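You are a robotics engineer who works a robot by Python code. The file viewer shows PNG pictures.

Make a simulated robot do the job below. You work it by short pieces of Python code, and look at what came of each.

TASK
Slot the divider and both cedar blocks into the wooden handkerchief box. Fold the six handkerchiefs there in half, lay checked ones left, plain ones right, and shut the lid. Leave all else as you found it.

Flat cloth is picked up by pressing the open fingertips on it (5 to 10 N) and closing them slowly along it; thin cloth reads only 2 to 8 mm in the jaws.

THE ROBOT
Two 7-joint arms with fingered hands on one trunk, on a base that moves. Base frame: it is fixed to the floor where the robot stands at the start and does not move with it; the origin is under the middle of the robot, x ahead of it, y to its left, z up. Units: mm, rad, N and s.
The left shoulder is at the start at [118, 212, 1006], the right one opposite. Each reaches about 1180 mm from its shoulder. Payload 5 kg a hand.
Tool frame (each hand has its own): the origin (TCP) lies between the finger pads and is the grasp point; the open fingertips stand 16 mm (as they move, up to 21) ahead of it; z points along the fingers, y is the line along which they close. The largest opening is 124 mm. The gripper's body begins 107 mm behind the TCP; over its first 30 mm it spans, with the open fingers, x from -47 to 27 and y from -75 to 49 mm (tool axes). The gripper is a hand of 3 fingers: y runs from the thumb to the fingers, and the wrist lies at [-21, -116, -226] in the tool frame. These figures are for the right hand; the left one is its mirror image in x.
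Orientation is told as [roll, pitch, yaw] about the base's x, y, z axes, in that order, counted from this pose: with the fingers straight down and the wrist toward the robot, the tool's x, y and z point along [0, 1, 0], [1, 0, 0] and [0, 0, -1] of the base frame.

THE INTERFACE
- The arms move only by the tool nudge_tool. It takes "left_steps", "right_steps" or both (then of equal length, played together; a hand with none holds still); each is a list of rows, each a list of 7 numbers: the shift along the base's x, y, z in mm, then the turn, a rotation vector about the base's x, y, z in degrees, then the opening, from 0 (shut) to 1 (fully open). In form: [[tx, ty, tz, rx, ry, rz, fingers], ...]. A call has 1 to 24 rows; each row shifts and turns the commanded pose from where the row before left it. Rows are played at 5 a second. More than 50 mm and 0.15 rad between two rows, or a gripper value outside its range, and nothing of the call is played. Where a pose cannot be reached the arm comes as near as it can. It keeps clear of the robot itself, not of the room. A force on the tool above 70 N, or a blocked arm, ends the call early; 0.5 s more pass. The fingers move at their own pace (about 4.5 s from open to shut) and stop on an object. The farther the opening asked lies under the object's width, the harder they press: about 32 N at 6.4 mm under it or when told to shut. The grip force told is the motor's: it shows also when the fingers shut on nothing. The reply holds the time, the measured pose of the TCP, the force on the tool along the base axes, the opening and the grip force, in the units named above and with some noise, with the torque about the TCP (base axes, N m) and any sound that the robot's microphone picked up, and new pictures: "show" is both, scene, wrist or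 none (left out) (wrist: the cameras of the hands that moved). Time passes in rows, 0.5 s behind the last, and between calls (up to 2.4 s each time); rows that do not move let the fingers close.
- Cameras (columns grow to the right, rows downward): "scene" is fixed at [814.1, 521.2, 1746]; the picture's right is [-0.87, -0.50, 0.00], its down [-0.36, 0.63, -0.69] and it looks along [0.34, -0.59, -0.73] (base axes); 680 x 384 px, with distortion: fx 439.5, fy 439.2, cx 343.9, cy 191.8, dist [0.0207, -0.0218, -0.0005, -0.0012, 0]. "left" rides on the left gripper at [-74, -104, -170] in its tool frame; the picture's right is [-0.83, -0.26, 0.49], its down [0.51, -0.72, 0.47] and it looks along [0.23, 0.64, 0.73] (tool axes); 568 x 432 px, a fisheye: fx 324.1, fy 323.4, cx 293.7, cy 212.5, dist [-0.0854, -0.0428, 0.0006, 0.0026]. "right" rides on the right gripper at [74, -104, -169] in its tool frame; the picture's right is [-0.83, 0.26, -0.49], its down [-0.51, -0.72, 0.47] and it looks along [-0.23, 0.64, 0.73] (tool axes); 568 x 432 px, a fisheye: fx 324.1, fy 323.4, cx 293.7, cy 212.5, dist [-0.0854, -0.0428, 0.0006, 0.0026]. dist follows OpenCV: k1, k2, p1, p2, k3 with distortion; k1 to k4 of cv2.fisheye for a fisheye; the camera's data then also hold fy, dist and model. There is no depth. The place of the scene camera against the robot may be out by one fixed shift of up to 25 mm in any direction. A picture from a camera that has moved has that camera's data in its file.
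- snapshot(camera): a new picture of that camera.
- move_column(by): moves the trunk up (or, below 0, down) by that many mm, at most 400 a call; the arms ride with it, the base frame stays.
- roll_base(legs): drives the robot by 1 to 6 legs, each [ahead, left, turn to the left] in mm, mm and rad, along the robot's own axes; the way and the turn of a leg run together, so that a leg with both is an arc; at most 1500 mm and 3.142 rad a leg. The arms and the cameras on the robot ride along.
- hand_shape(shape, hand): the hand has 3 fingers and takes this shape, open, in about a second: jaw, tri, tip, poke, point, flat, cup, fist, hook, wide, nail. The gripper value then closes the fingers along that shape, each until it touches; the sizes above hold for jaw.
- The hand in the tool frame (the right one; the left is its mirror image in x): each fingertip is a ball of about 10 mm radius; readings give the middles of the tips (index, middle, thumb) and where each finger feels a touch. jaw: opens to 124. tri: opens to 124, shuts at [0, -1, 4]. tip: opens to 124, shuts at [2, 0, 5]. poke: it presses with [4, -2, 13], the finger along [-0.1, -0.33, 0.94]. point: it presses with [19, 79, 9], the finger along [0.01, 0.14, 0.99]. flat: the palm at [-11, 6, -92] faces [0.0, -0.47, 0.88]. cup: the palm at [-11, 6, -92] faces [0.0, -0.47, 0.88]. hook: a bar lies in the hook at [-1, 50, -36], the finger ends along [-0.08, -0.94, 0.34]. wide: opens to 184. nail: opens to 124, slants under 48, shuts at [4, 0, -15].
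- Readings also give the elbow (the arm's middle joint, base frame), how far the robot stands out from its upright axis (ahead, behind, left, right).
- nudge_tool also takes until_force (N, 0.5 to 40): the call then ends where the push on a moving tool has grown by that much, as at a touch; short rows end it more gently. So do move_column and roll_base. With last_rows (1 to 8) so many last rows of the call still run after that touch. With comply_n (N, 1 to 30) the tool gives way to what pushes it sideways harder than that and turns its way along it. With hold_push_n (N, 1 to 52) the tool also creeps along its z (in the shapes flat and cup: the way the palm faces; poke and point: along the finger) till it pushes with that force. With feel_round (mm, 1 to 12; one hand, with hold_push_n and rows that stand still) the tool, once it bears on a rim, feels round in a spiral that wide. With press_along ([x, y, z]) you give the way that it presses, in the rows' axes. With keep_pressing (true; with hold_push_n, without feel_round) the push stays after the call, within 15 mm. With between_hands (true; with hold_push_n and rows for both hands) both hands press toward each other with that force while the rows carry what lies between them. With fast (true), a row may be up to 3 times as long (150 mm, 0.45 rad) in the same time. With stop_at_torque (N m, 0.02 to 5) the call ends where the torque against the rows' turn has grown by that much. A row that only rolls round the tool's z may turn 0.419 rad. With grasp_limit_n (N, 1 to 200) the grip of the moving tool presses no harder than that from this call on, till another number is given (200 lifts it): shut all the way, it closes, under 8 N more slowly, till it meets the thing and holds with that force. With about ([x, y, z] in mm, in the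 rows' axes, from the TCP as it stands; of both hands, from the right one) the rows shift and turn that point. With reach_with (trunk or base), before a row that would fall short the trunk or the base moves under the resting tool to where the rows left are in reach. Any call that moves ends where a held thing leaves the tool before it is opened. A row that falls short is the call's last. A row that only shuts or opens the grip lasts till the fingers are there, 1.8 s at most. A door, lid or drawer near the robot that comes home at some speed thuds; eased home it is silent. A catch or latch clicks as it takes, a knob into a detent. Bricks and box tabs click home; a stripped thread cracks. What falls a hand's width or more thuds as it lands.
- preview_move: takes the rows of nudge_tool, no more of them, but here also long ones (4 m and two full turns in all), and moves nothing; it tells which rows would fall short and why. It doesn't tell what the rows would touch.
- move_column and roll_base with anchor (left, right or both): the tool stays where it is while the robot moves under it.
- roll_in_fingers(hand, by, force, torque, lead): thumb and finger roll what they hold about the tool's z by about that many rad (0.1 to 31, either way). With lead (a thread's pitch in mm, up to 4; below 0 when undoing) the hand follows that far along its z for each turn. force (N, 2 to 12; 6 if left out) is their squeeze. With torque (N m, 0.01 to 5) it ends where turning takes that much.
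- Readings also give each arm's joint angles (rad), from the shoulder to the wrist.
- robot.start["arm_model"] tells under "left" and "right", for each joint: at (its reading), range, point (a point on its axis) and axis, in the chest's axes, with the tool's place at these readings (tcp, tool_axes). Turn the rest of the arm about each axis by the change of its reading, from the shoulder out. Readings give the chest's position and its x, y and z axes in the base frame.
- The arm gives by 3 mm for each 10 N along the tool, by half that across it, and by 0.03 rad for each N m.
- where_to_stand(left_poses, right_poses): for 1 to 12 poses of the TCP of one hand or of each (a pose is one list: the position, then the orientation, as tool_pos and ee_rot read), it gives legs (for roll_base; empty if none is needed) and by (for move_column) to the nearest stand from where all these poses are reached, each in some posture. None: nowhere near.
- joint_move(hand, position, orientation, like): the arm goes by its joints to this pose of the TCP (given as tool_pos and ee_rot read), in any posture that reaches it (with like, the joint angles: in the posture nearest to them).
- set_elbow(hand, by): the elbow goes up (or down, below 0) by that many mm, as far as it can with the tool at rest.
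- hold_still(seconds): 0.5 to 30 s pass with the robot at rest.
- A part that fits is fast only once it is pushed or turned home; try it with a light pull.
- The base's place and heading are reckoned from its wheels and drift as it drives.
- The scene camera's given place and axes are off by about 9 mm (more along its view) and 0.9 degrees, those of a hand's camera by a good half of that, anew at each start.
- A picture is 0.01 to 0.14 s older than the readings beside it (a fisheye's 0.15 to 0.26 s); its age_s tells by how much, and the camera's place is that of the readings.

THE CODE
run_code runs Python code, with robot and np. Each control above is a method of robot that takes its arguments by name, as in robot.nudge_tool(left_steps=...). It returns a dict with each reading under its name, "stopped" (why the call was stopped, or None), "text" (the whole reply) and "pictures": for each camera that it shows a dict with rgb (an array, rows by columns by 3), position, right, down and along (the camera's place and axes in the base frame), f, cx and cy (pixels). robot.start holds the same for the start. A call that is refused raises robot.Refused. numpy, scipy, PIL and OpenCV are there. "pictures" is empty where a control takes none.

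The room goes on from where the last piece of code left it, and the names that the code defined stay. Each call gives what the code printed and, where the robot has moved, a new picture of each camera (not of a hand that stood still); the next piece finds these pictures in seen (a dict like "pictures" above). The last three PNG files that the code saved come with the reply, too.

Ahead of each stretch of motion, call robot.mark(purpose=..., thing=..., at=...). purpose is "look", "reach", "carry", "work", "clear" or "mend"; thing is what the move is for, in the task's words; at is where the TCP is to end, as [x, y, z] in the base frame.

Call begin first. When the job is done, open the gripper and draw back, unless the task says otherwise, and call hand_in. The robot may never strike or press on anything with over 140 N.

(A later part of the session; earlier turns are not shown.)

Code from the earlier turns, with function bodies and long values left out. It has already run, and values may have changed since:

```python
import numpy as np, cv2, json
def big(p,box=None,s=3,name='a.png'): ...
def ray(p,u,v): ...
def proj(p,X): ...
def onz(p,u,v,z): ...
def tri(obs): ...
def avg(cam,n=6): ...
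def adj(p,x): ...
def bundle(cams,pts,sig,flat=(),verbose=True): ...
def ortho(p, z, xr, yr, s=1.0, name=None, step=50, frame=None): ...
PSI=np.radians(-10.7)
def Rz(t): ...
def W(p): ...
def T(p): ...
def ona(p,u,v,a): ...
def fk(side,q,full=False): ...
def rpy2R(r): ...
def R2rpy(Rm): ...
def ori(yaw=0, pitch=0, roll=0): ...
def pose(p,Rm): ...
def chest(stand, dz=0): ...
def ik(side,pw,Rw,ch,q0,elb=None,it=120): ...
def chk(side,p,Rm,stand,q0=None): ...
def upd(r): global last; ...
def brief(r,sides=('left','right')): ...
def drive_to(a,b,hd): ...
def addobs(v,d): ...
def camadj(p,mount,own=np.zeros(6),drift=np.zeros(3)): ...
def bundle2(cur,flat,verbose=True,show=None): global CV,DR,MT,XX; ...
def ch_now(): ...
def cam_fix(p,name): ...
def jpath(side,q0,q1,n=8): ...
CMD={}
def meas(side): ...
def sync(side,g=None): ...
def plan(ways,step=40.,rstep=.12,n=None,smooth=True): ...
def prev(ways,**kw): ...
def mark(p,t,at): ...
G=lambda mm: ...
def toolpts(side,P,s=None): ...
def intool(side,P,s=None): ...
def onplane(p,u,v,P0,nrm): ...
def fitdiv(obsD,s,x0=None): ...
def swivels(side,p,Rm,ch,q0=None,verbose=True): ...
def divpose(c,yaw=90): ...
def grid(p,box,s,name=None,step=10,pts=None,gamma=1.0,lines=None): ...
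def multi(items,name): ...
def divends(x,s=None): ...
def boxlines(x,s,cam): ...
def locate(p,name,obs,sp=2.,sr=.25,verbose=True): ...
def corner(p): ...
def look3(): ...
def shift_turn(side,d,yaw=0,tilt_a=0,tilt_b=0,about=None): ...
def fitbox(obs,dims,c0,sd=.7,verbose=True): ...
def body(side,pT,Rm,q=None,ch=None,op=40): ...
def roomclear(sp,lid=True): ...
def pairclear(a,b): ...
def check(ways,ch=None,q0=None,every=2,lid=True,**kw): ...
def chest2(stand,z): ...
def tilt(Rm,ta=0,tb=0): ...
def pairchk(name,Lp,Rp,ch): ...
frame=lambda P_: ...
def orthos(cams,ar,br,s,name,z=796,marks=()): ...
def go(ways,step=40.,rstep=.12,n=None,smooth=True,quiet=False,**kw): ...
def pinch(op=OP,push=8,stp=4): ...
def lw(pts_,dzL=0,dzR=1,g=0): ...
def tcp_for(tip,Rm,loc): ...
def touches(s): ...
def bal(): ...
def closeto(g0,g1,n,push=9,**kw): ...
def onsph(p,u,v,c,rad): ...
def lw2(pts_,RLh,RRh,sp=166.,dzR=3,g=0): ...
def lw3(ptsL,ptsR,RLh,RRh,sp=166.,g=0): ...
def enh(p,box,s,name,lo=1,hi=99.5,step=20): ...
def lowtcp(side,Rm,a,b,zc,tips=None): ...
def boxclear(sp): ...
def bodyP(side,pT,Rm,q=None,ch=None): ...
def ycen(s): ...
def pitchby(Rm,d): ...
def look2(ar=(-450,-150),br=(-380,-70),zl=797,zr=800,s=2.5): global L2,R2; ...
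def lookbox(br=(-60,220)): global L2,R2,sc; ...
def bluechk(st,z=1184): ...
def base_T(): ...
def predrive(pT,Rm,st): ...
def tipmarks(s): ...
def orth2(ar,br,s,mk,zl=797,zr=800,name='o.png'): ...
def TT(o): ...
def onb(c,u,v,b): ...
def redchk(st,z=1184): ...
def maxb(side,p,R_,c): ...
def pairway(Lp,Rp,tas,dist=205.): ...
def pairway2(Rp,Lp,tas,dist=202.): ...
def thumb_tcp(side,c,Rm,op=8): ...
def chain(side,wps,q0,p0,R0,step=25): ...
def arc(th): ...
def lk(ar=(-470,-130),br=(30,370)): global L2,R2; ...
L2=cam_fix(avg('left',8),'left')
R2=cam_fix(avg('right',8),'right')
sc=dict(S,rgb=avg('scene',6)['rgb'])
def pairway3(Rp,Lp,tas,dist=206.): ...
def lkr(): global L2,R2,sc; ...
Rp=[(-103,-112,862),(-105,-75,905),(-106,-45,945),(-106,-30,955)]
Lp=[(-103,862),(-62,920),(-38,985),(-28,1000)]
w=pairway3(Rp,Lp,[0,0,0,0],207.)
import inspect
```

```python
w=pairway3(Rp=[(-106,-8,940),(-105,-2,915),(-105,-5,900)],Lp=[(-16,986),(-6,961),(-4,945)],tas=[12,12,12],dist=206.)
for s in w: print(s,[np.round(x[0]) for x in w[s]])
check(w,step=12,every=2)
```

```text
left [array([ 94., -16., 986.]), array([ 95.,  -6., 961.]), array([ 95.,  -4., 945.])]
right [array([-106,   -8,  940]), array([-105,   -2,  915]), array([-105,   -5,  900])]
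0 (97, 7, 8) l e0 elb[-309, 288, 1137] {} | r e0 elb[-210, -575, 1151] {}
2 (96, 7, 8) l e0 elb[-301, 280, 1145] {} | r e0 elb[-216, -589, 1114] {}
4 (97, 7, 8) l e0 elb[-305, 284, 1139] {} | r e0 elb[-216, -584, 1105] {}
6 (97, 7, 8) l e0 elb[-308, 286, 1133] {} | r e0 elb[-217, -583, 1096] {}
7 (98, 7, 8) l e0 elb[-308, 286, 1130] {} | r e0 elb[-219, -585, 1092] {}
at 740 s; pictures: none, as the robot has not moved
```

```python
mark('carry','orange plain handkerchief',[-105,-5,900])
r=go(w,step=12)
lkr()
```

```text
t 741.8 stopped: None
  l T [ 95.9  -5.4 944.3] rpy [ 12.1  11.2 -89.7] F [-0.3  0.1  1. ] open 0.0 grip 7.8 elb [-310.  287. 1128.] q [1.93, 0.96, -1.26, 1.51, 1.73, -1.31, -1.06]
  r T [-104.8   -5.4  898.9] rpy [  1.8 -12.2  90. ] F [ 0.5 -0.5  1. ] open 0.0 grip 7.8 elb [-219. -585. 1088.] q [1.94, 0.21, -1.52, 1.63, 1.69, -0.78, -0.36]
   | left joints allow a turn about the tool's z of: [2.269, -1.396]
   | right joints allow a turn about the tool's z of: [2.618, -1.92]
at 742 s; pictures: scene, right, left, m.png, o.png
```

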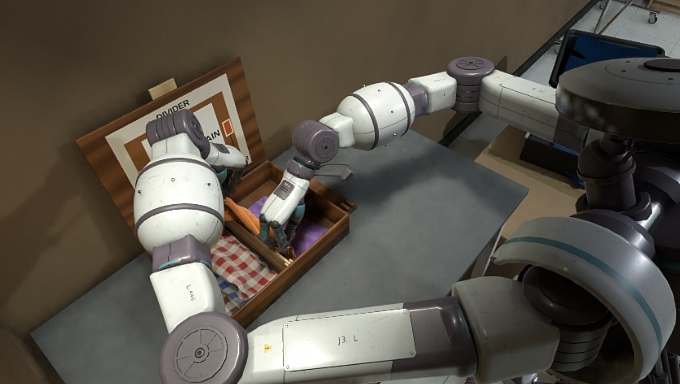

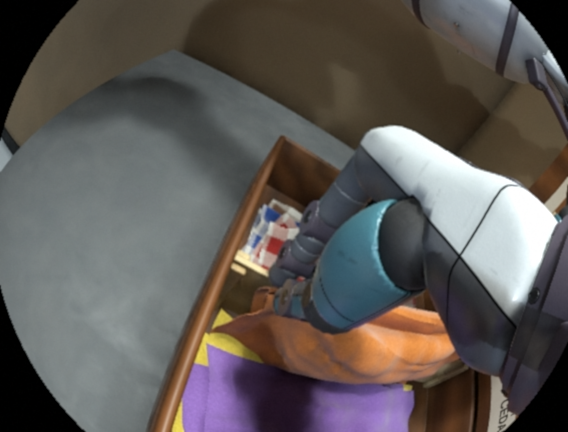

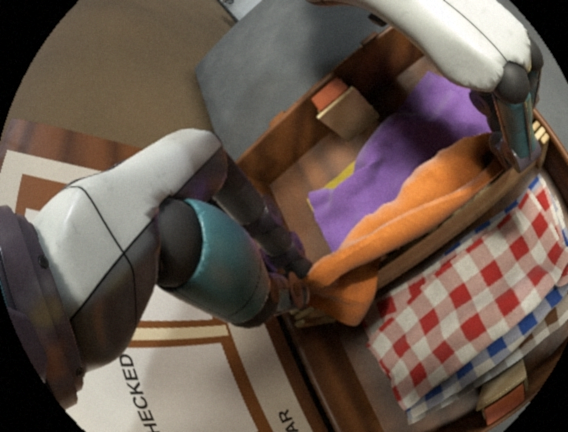

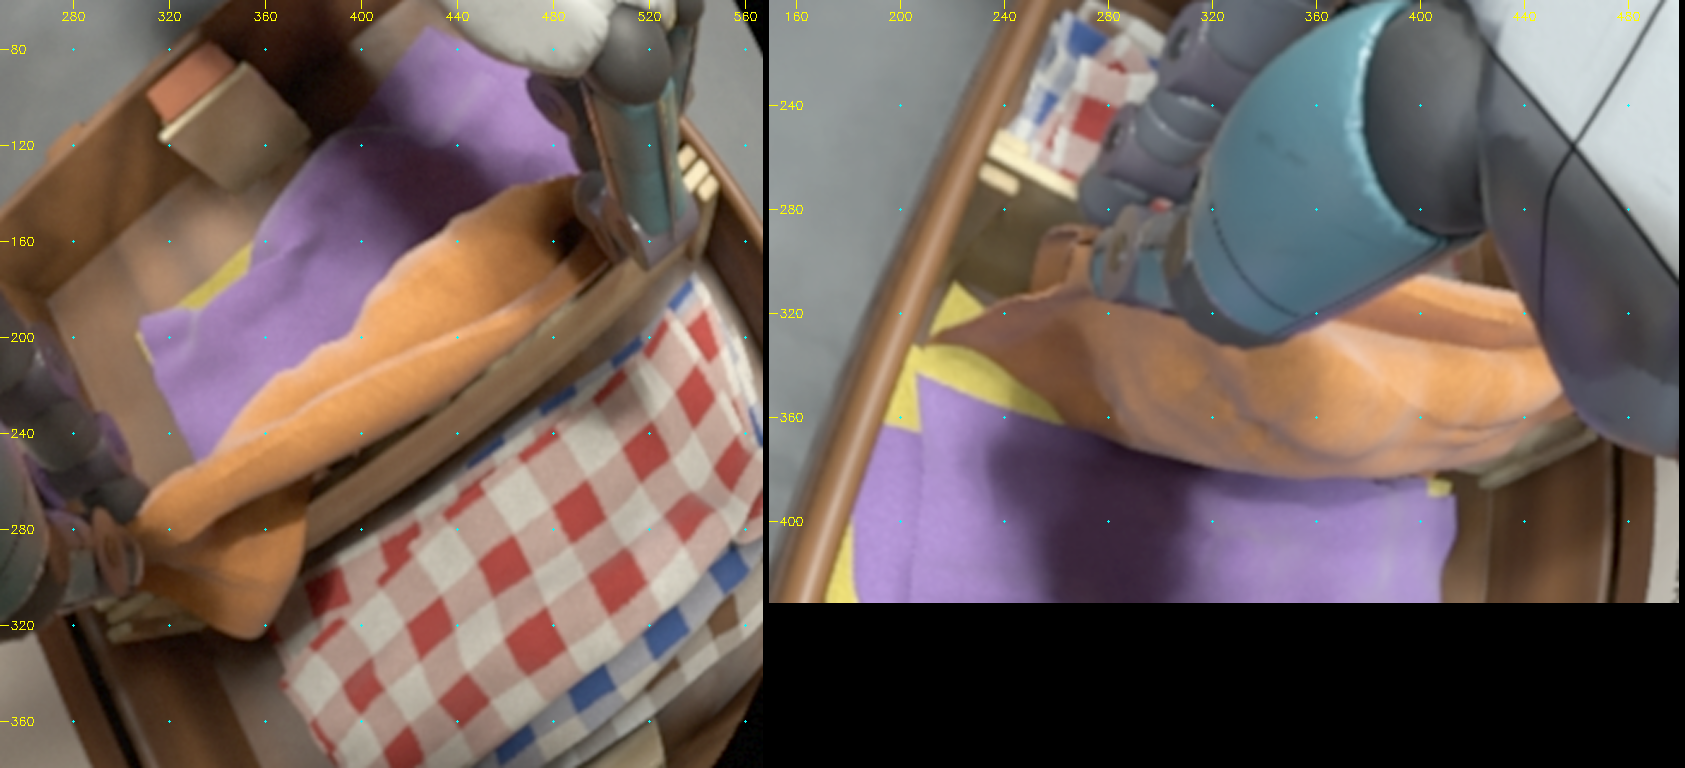

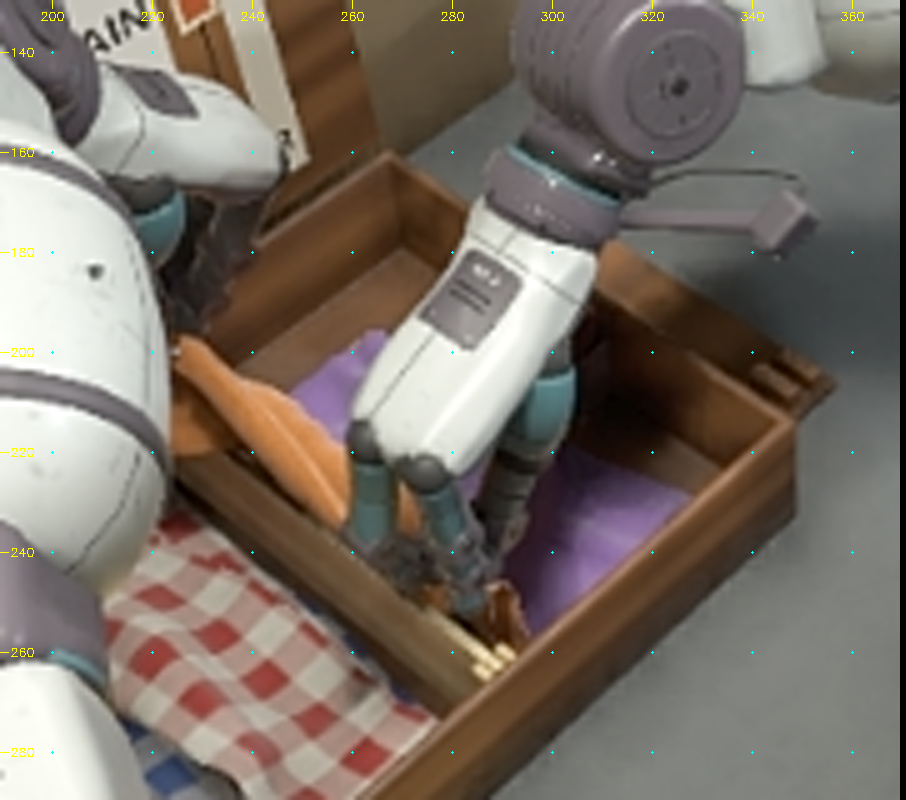

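```python
w=pairway3(Rp=[(-105,-12,897),(-105,-22,893)],Lp=[(-9,925),(-20,908)],tas=[12,12],dist=206.)
r=go(w,step=8)
lkr()
```

```text
t 743.5 stopped: None
  l T [100.1 -21.3 906.7] rpy [ 12.4  11.6 -89.6] F [-0.1  0.2  0.6] open 0.0 grip 7.5 elb [-303.  279. 1117.] q [1.91, 0.94, -1.3, 1.5, 1.7, -1.25, -1.05]
  r T [-105.5  -21.6  892.4] rpy [  1.7 -12.2  90. ] F [ 0.3 -0.3  0.8] open 0.0 grip 8.0 elb [-224. -600. 1086.] q [1.93, 0.25, -1.52, 1.66, 1.7, -0.78, -0.38]
   | left joints allow a turn about the tool's z of: [2.269, -1.396]
   | right joints allow a turn about the tool's z of: [2.443, -1.92]
at 744 s; pictures: scene, right, left, m.png, o.png
```

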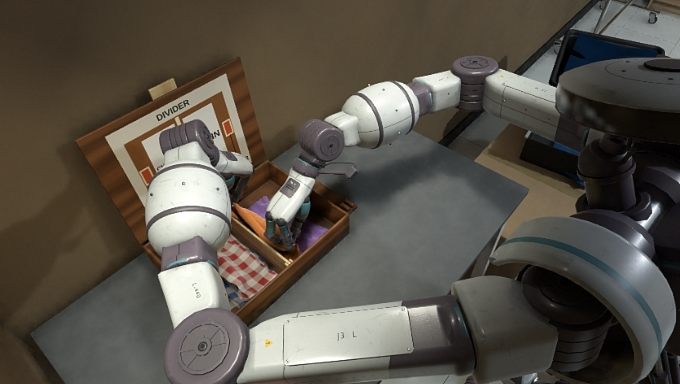

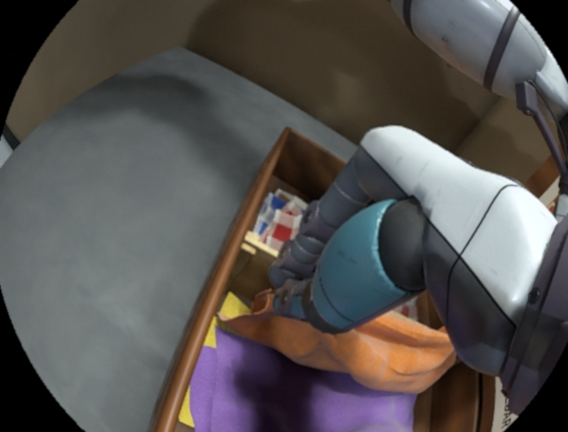

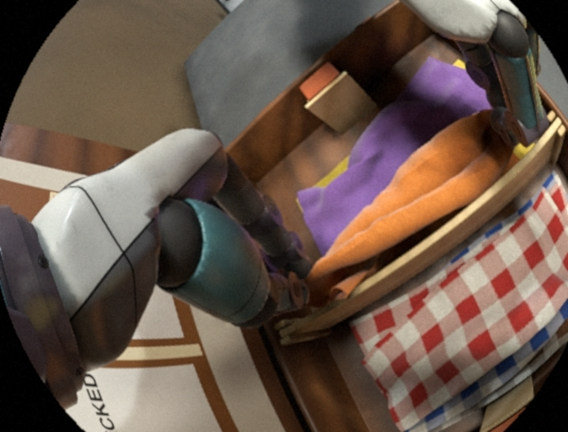

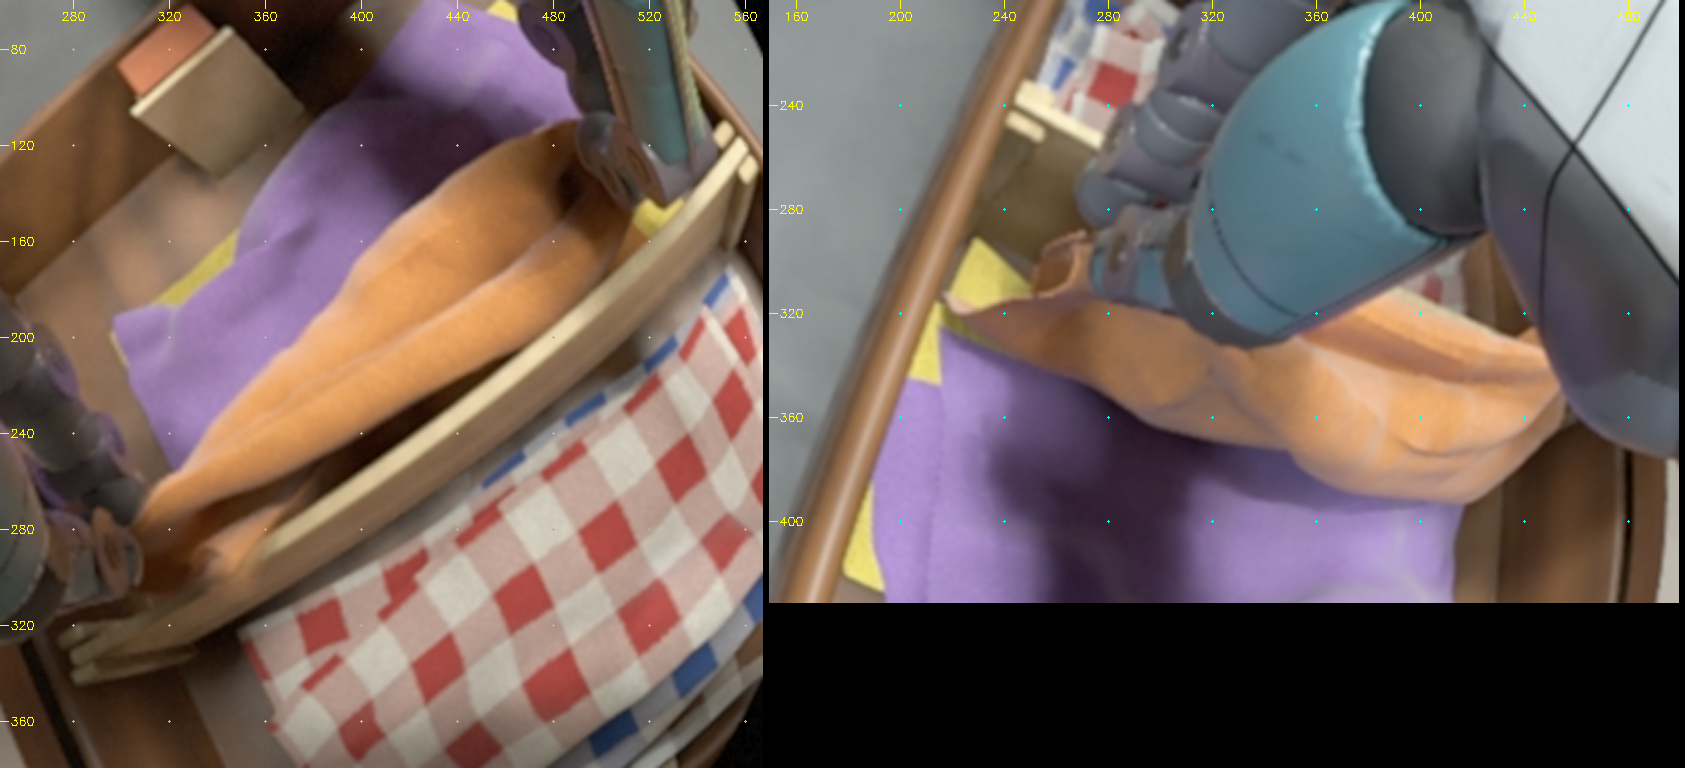

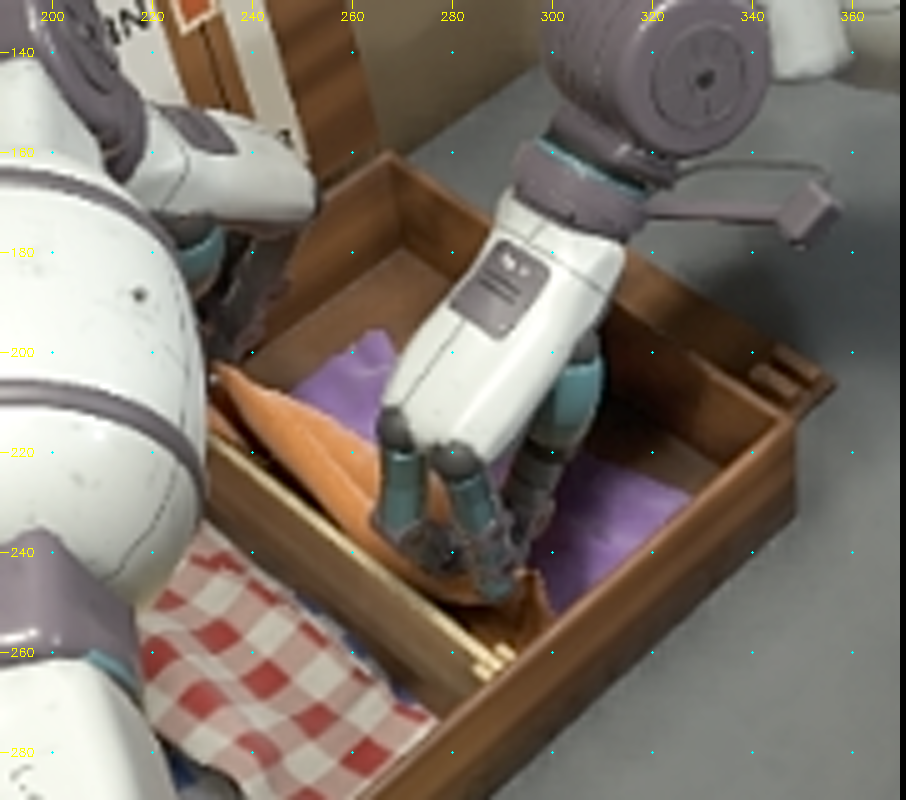

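```python
w=pairway3(Rp=[(-105,-50,880),(-105,-75,865),(-105,-92,850)],Lp=[(-50,893),(-76,875),(-93,857)],tas=[12,12,12],dist=206.)
check(w,step=10,every=3)
mark('carry','orange plain handkerchief',[-105,-108,838])
r=go(w,step=10)
lkr()
orthos([L2,R2],(-160,160),(-200,30),3.2,'p.png',z=809)
```

```text
0 (88, 11, 7) l e0 elb[-299, 275, 1116] {} | r e0 elb[-226, -607, 1086] {}
3 (86, 11, 7) l e0 elb[-291, 265, 1111] {} | r e0 elb[-232, -625, 1079] {}
6 (85, 11, 7) l e0 elb[-284, 256, 1105] {} | r e0 elb[-240, -641, 1073] {}
9 (83, 11, 7) l e0 elb[-278, 247, 1098] {'lid': (39, 1)} | r e0 elb[-247, -656, 1065] {}
10 (83, 11, 7) l e0 elb[-276, 244, 1095] {'lid': (39, 1)} | r e0 elb[-250, -660, 1062] {}
t 746.5 stopped: None
  l T [101.2 -95.  855.7] rpy [ 12.4  11.6 -89.7] F [ 0.  -0.2  0.7] open 0.0 grip 7.3 elb [-278.  245. 1092.] q [1.86, 0.84, -1.33, 1.51, 1.61, -1.17, -0.96]
  r T [-105.2  -91.4  849.5] rpy [  1.8 -12.2  90. ] F [ 0.5 -0.6  1.3] open 0.0 grip 8.1 elb [-250. -659. 1058.] q [1.86, 0.38, -1.52, 1.72, 1.71, -0.77, -0.48]
   | left joints allow a turn about the tool's z of: [2.269, -1.396]
   | right joints allow a turn about the tool's z of: [2.618, -2.094]
at 747 s; pictures: scene, right, left, m.png, o.png, p.png
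```

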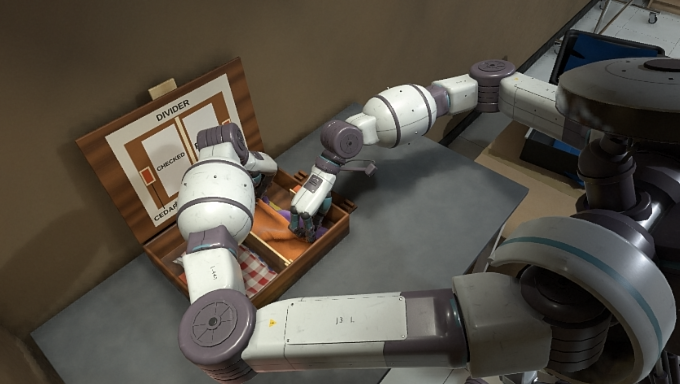

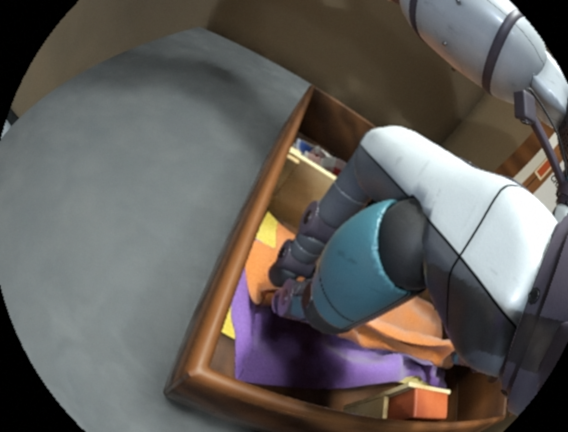

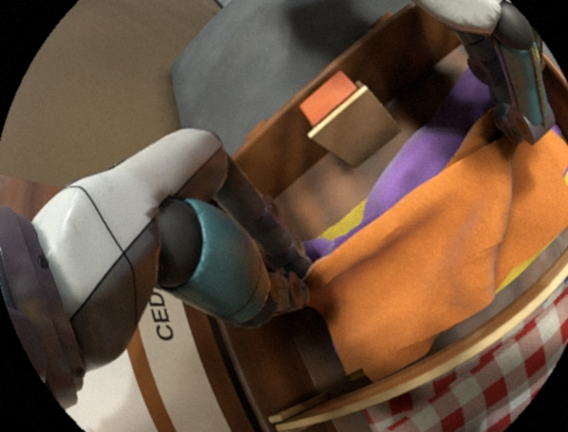

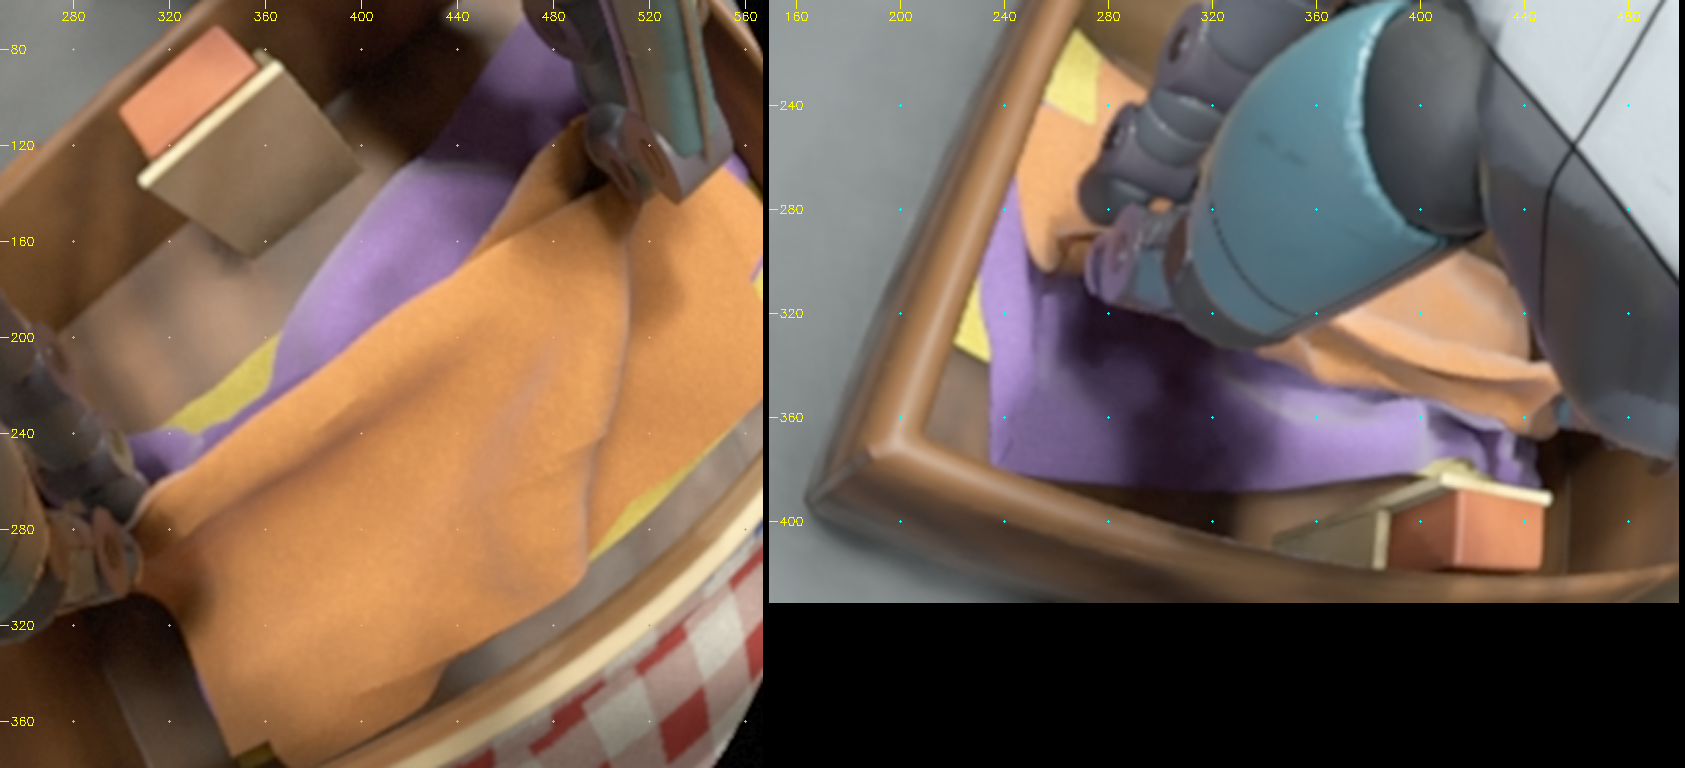

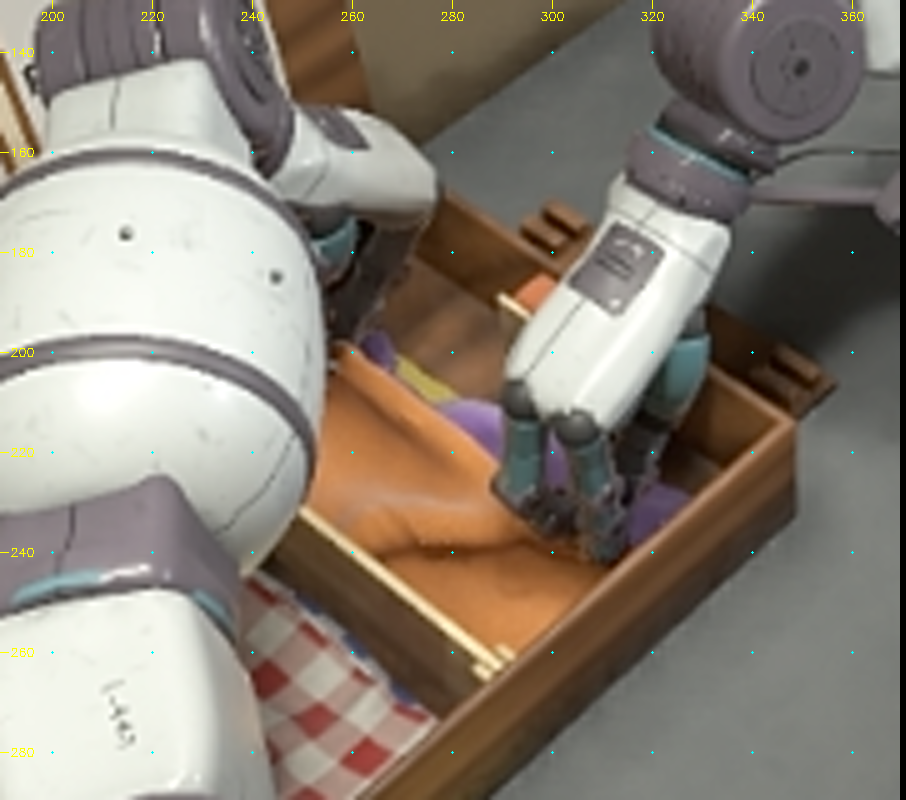

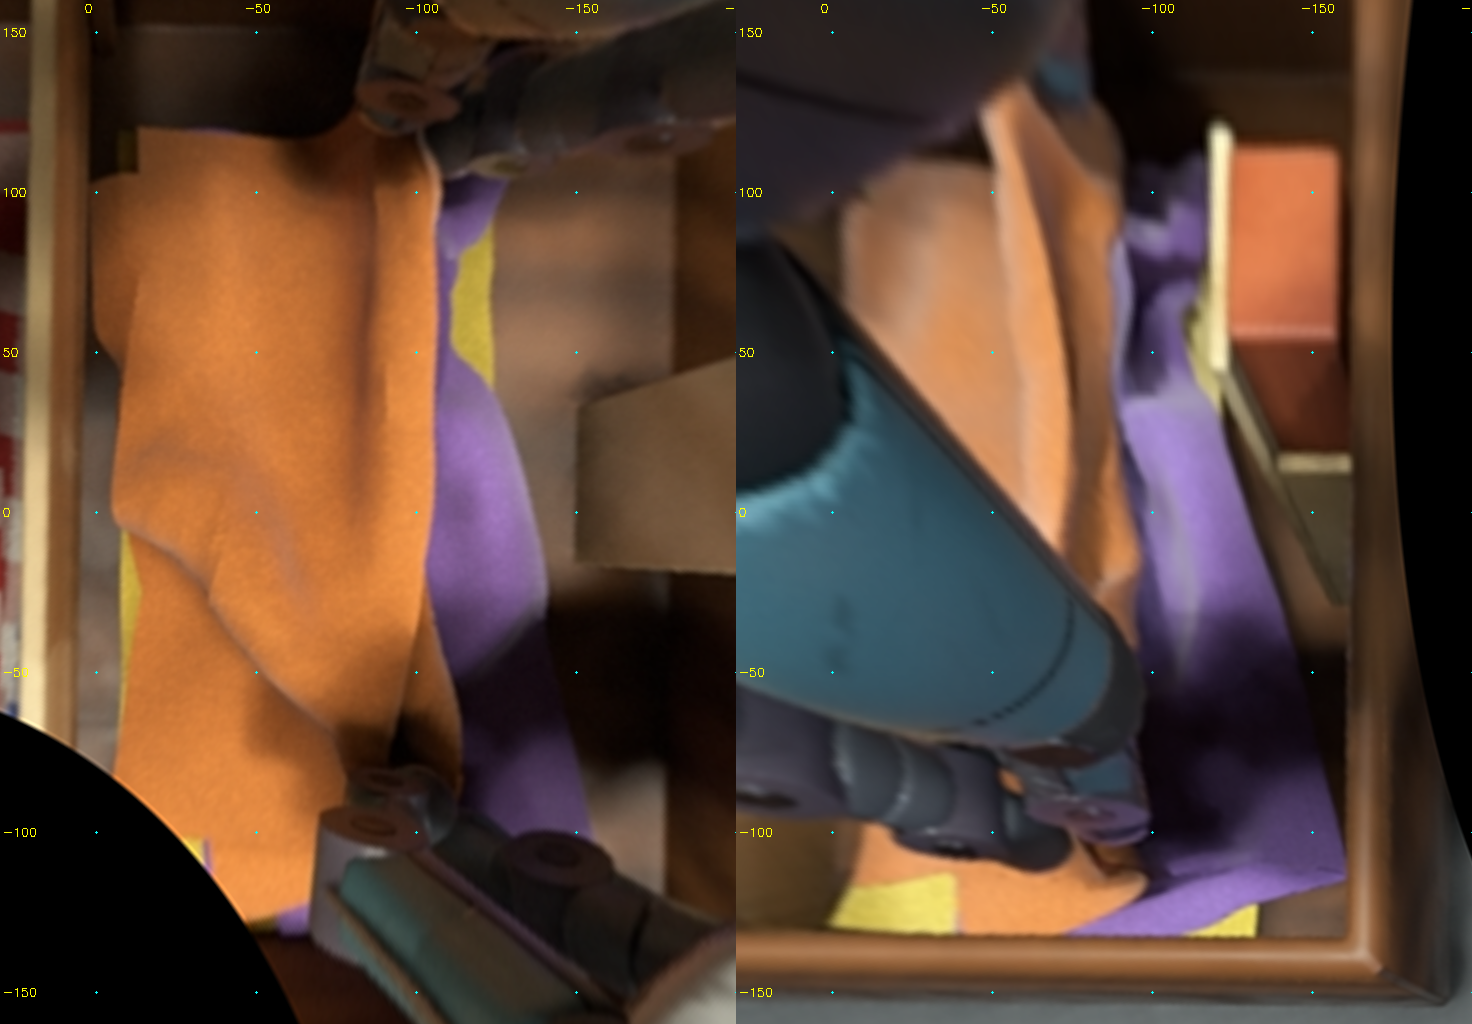

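```python
multi([(L2,(400,80,568,330),4.0,dict(step=20,gamma=.8)),(R2,(220,190,330,330),7,dict(step=20,gamma=.8))],'m.png')
multi([(sc,(235,190,330,275),11,dict(step=10,gamma=.8))],'o.png')
multi([(L2,(280,260,480,432),5.0,dict(step=20,gamma=.7))],'p.png')
```

```text
at 747 s; pictures: m.png, o.png, p.png
```

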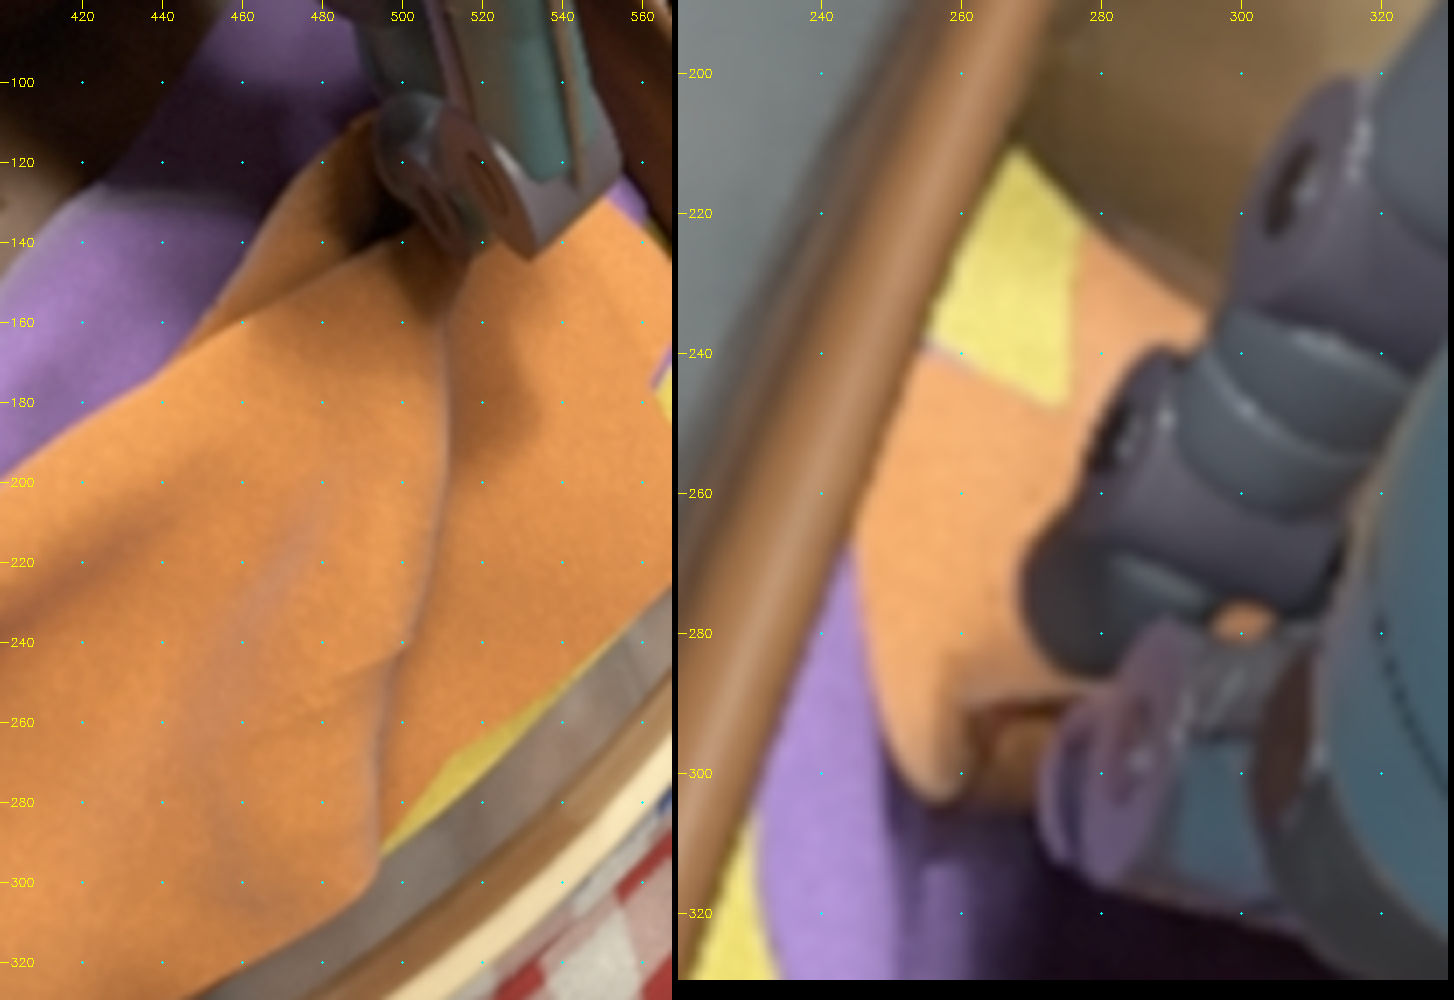

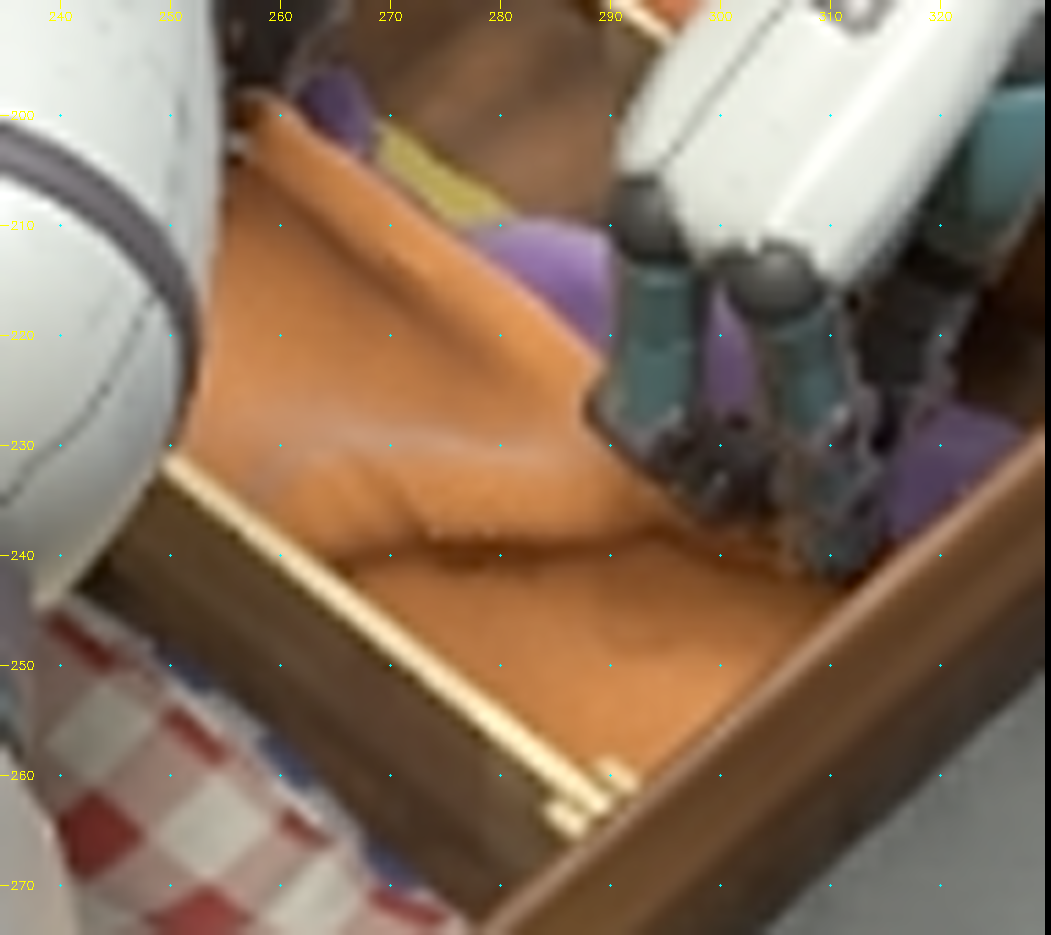

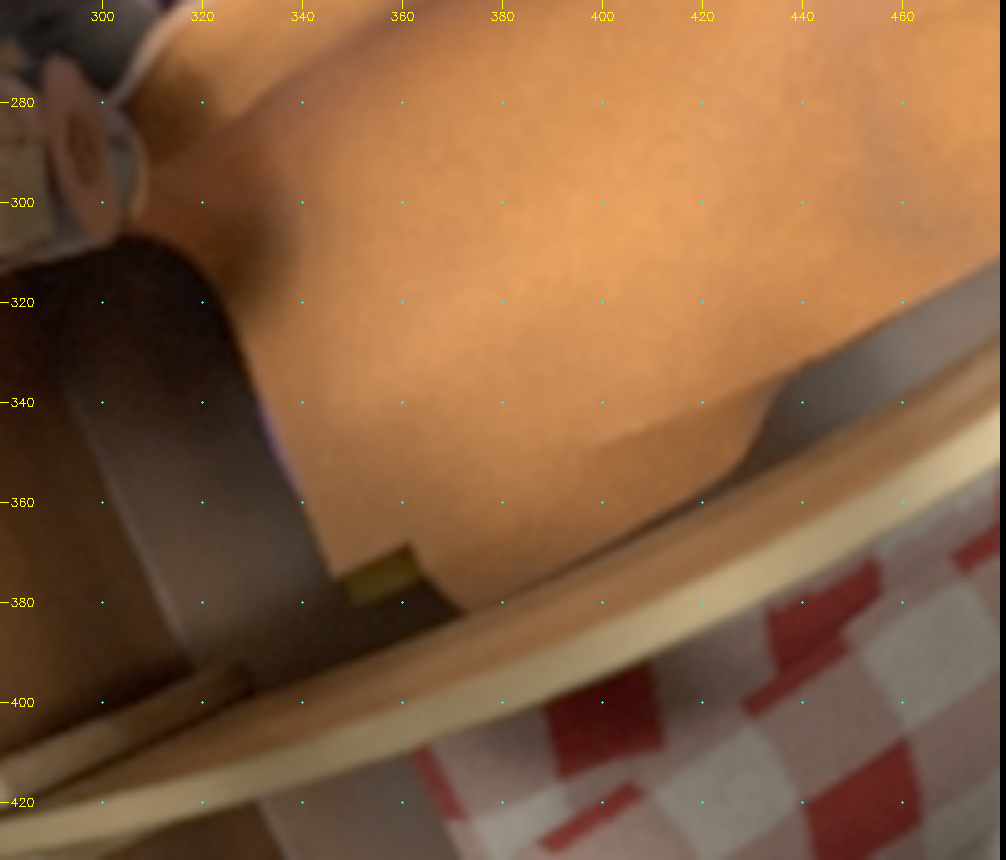

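```python
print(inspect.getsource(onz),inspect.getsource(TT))
for nm,c,u,v in [('notch R',R2,275,248),('hemB R',R2,255,239),('cornerA R',R2,277.5,222),('sideB R',R2,245,267),('sideB R2',R2,251,300),('notch L',L2,563,177),('sideB L',L2,551,129),('sideB L2',L2,567,146),('far up',L2,347,375),('far low',L2,373,382),('ridge hem',L2,494,297)]:
    print(nm,[np.round(T(onz(c,u,v,z))) .tolist() for z in (805,812,820)])
print(TT([(R2,275,248),(L2,563,177)]))
print(TT([(sc,272,238.5),(L2,501,243)]))
```

```text
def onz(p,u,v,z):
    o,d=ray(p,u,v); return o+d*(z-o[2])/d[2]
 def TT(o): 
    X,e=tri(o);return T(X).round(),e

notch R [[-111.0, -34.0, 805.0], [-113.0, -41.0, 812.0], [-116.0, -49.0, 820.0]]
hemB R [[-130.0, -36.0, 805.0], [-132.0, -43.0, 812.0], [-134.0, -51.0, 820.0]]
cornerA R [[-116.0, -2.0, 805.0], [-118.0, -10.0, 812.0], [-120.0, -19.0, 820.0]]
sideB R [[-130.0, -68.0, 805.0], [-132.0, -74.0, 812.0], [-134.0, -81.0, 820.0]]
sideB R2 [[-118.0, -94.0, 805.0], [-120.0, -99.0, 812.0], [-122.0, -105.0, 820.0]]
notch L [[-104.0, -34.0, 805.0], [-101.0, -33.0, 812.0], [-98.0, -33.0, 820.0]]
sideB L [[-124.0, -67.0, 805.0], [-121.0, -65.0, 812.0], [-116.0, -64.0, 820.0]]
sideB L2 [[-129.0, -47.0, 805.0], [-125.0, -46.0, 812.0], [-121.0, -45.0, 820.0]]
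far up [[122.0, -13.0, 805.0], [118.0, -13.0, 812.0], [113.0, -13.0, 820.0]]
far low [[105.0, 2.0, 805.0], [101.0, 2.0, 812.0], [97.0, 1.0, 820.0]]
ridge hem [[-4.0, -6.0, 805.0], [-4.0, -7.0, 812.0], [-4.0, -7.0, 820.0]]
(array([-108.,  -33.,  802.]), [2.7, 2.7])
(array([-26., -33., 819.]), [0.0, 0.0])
at 747 s; pictures: none, as the robot has not moved
```

```python
w=pairway3(Rp=[(-106,-103,843),(-106,-110,837)],Lp=[(-101,848),(-106,841)],tas=[12,12],dist=207.)
r=go(w,step=6)
lkr()
orthos([L2,R2],(-160,160),(-200,30),3.2,'p.png',z=807)
```

```text
t 748.1 stopped: None
  l T [ 101.5 -107.6  839.9] rpy [ 12.4  11.6 -89.6] F [-0.4  0.   0.5] open 0.0 grip 7.7 elb [-273.  237. 1084.] q [1.84, 0.82, -1.34, 1.51, 1.59, -1.15, -0.95]
  r T [-105.6 -109.8  836.1] rpy [  1.8 -12.2  90. ] F [ 0.5 -0.4  1. ] open 0.0 grip 7.5 elb [-259. -674. 1053.] q [1.85, 0.41, -1.53, 1.73, 1.72, -0.76, -0.52]
   | left joints allow a turn about the tool's z of: [2.269, -1.396]
   | right joints allow a turn about the tool's z of: [3.142, -2.443]
at 748 s; pictures: scene, right, left, m.png, o.png, p.png
```

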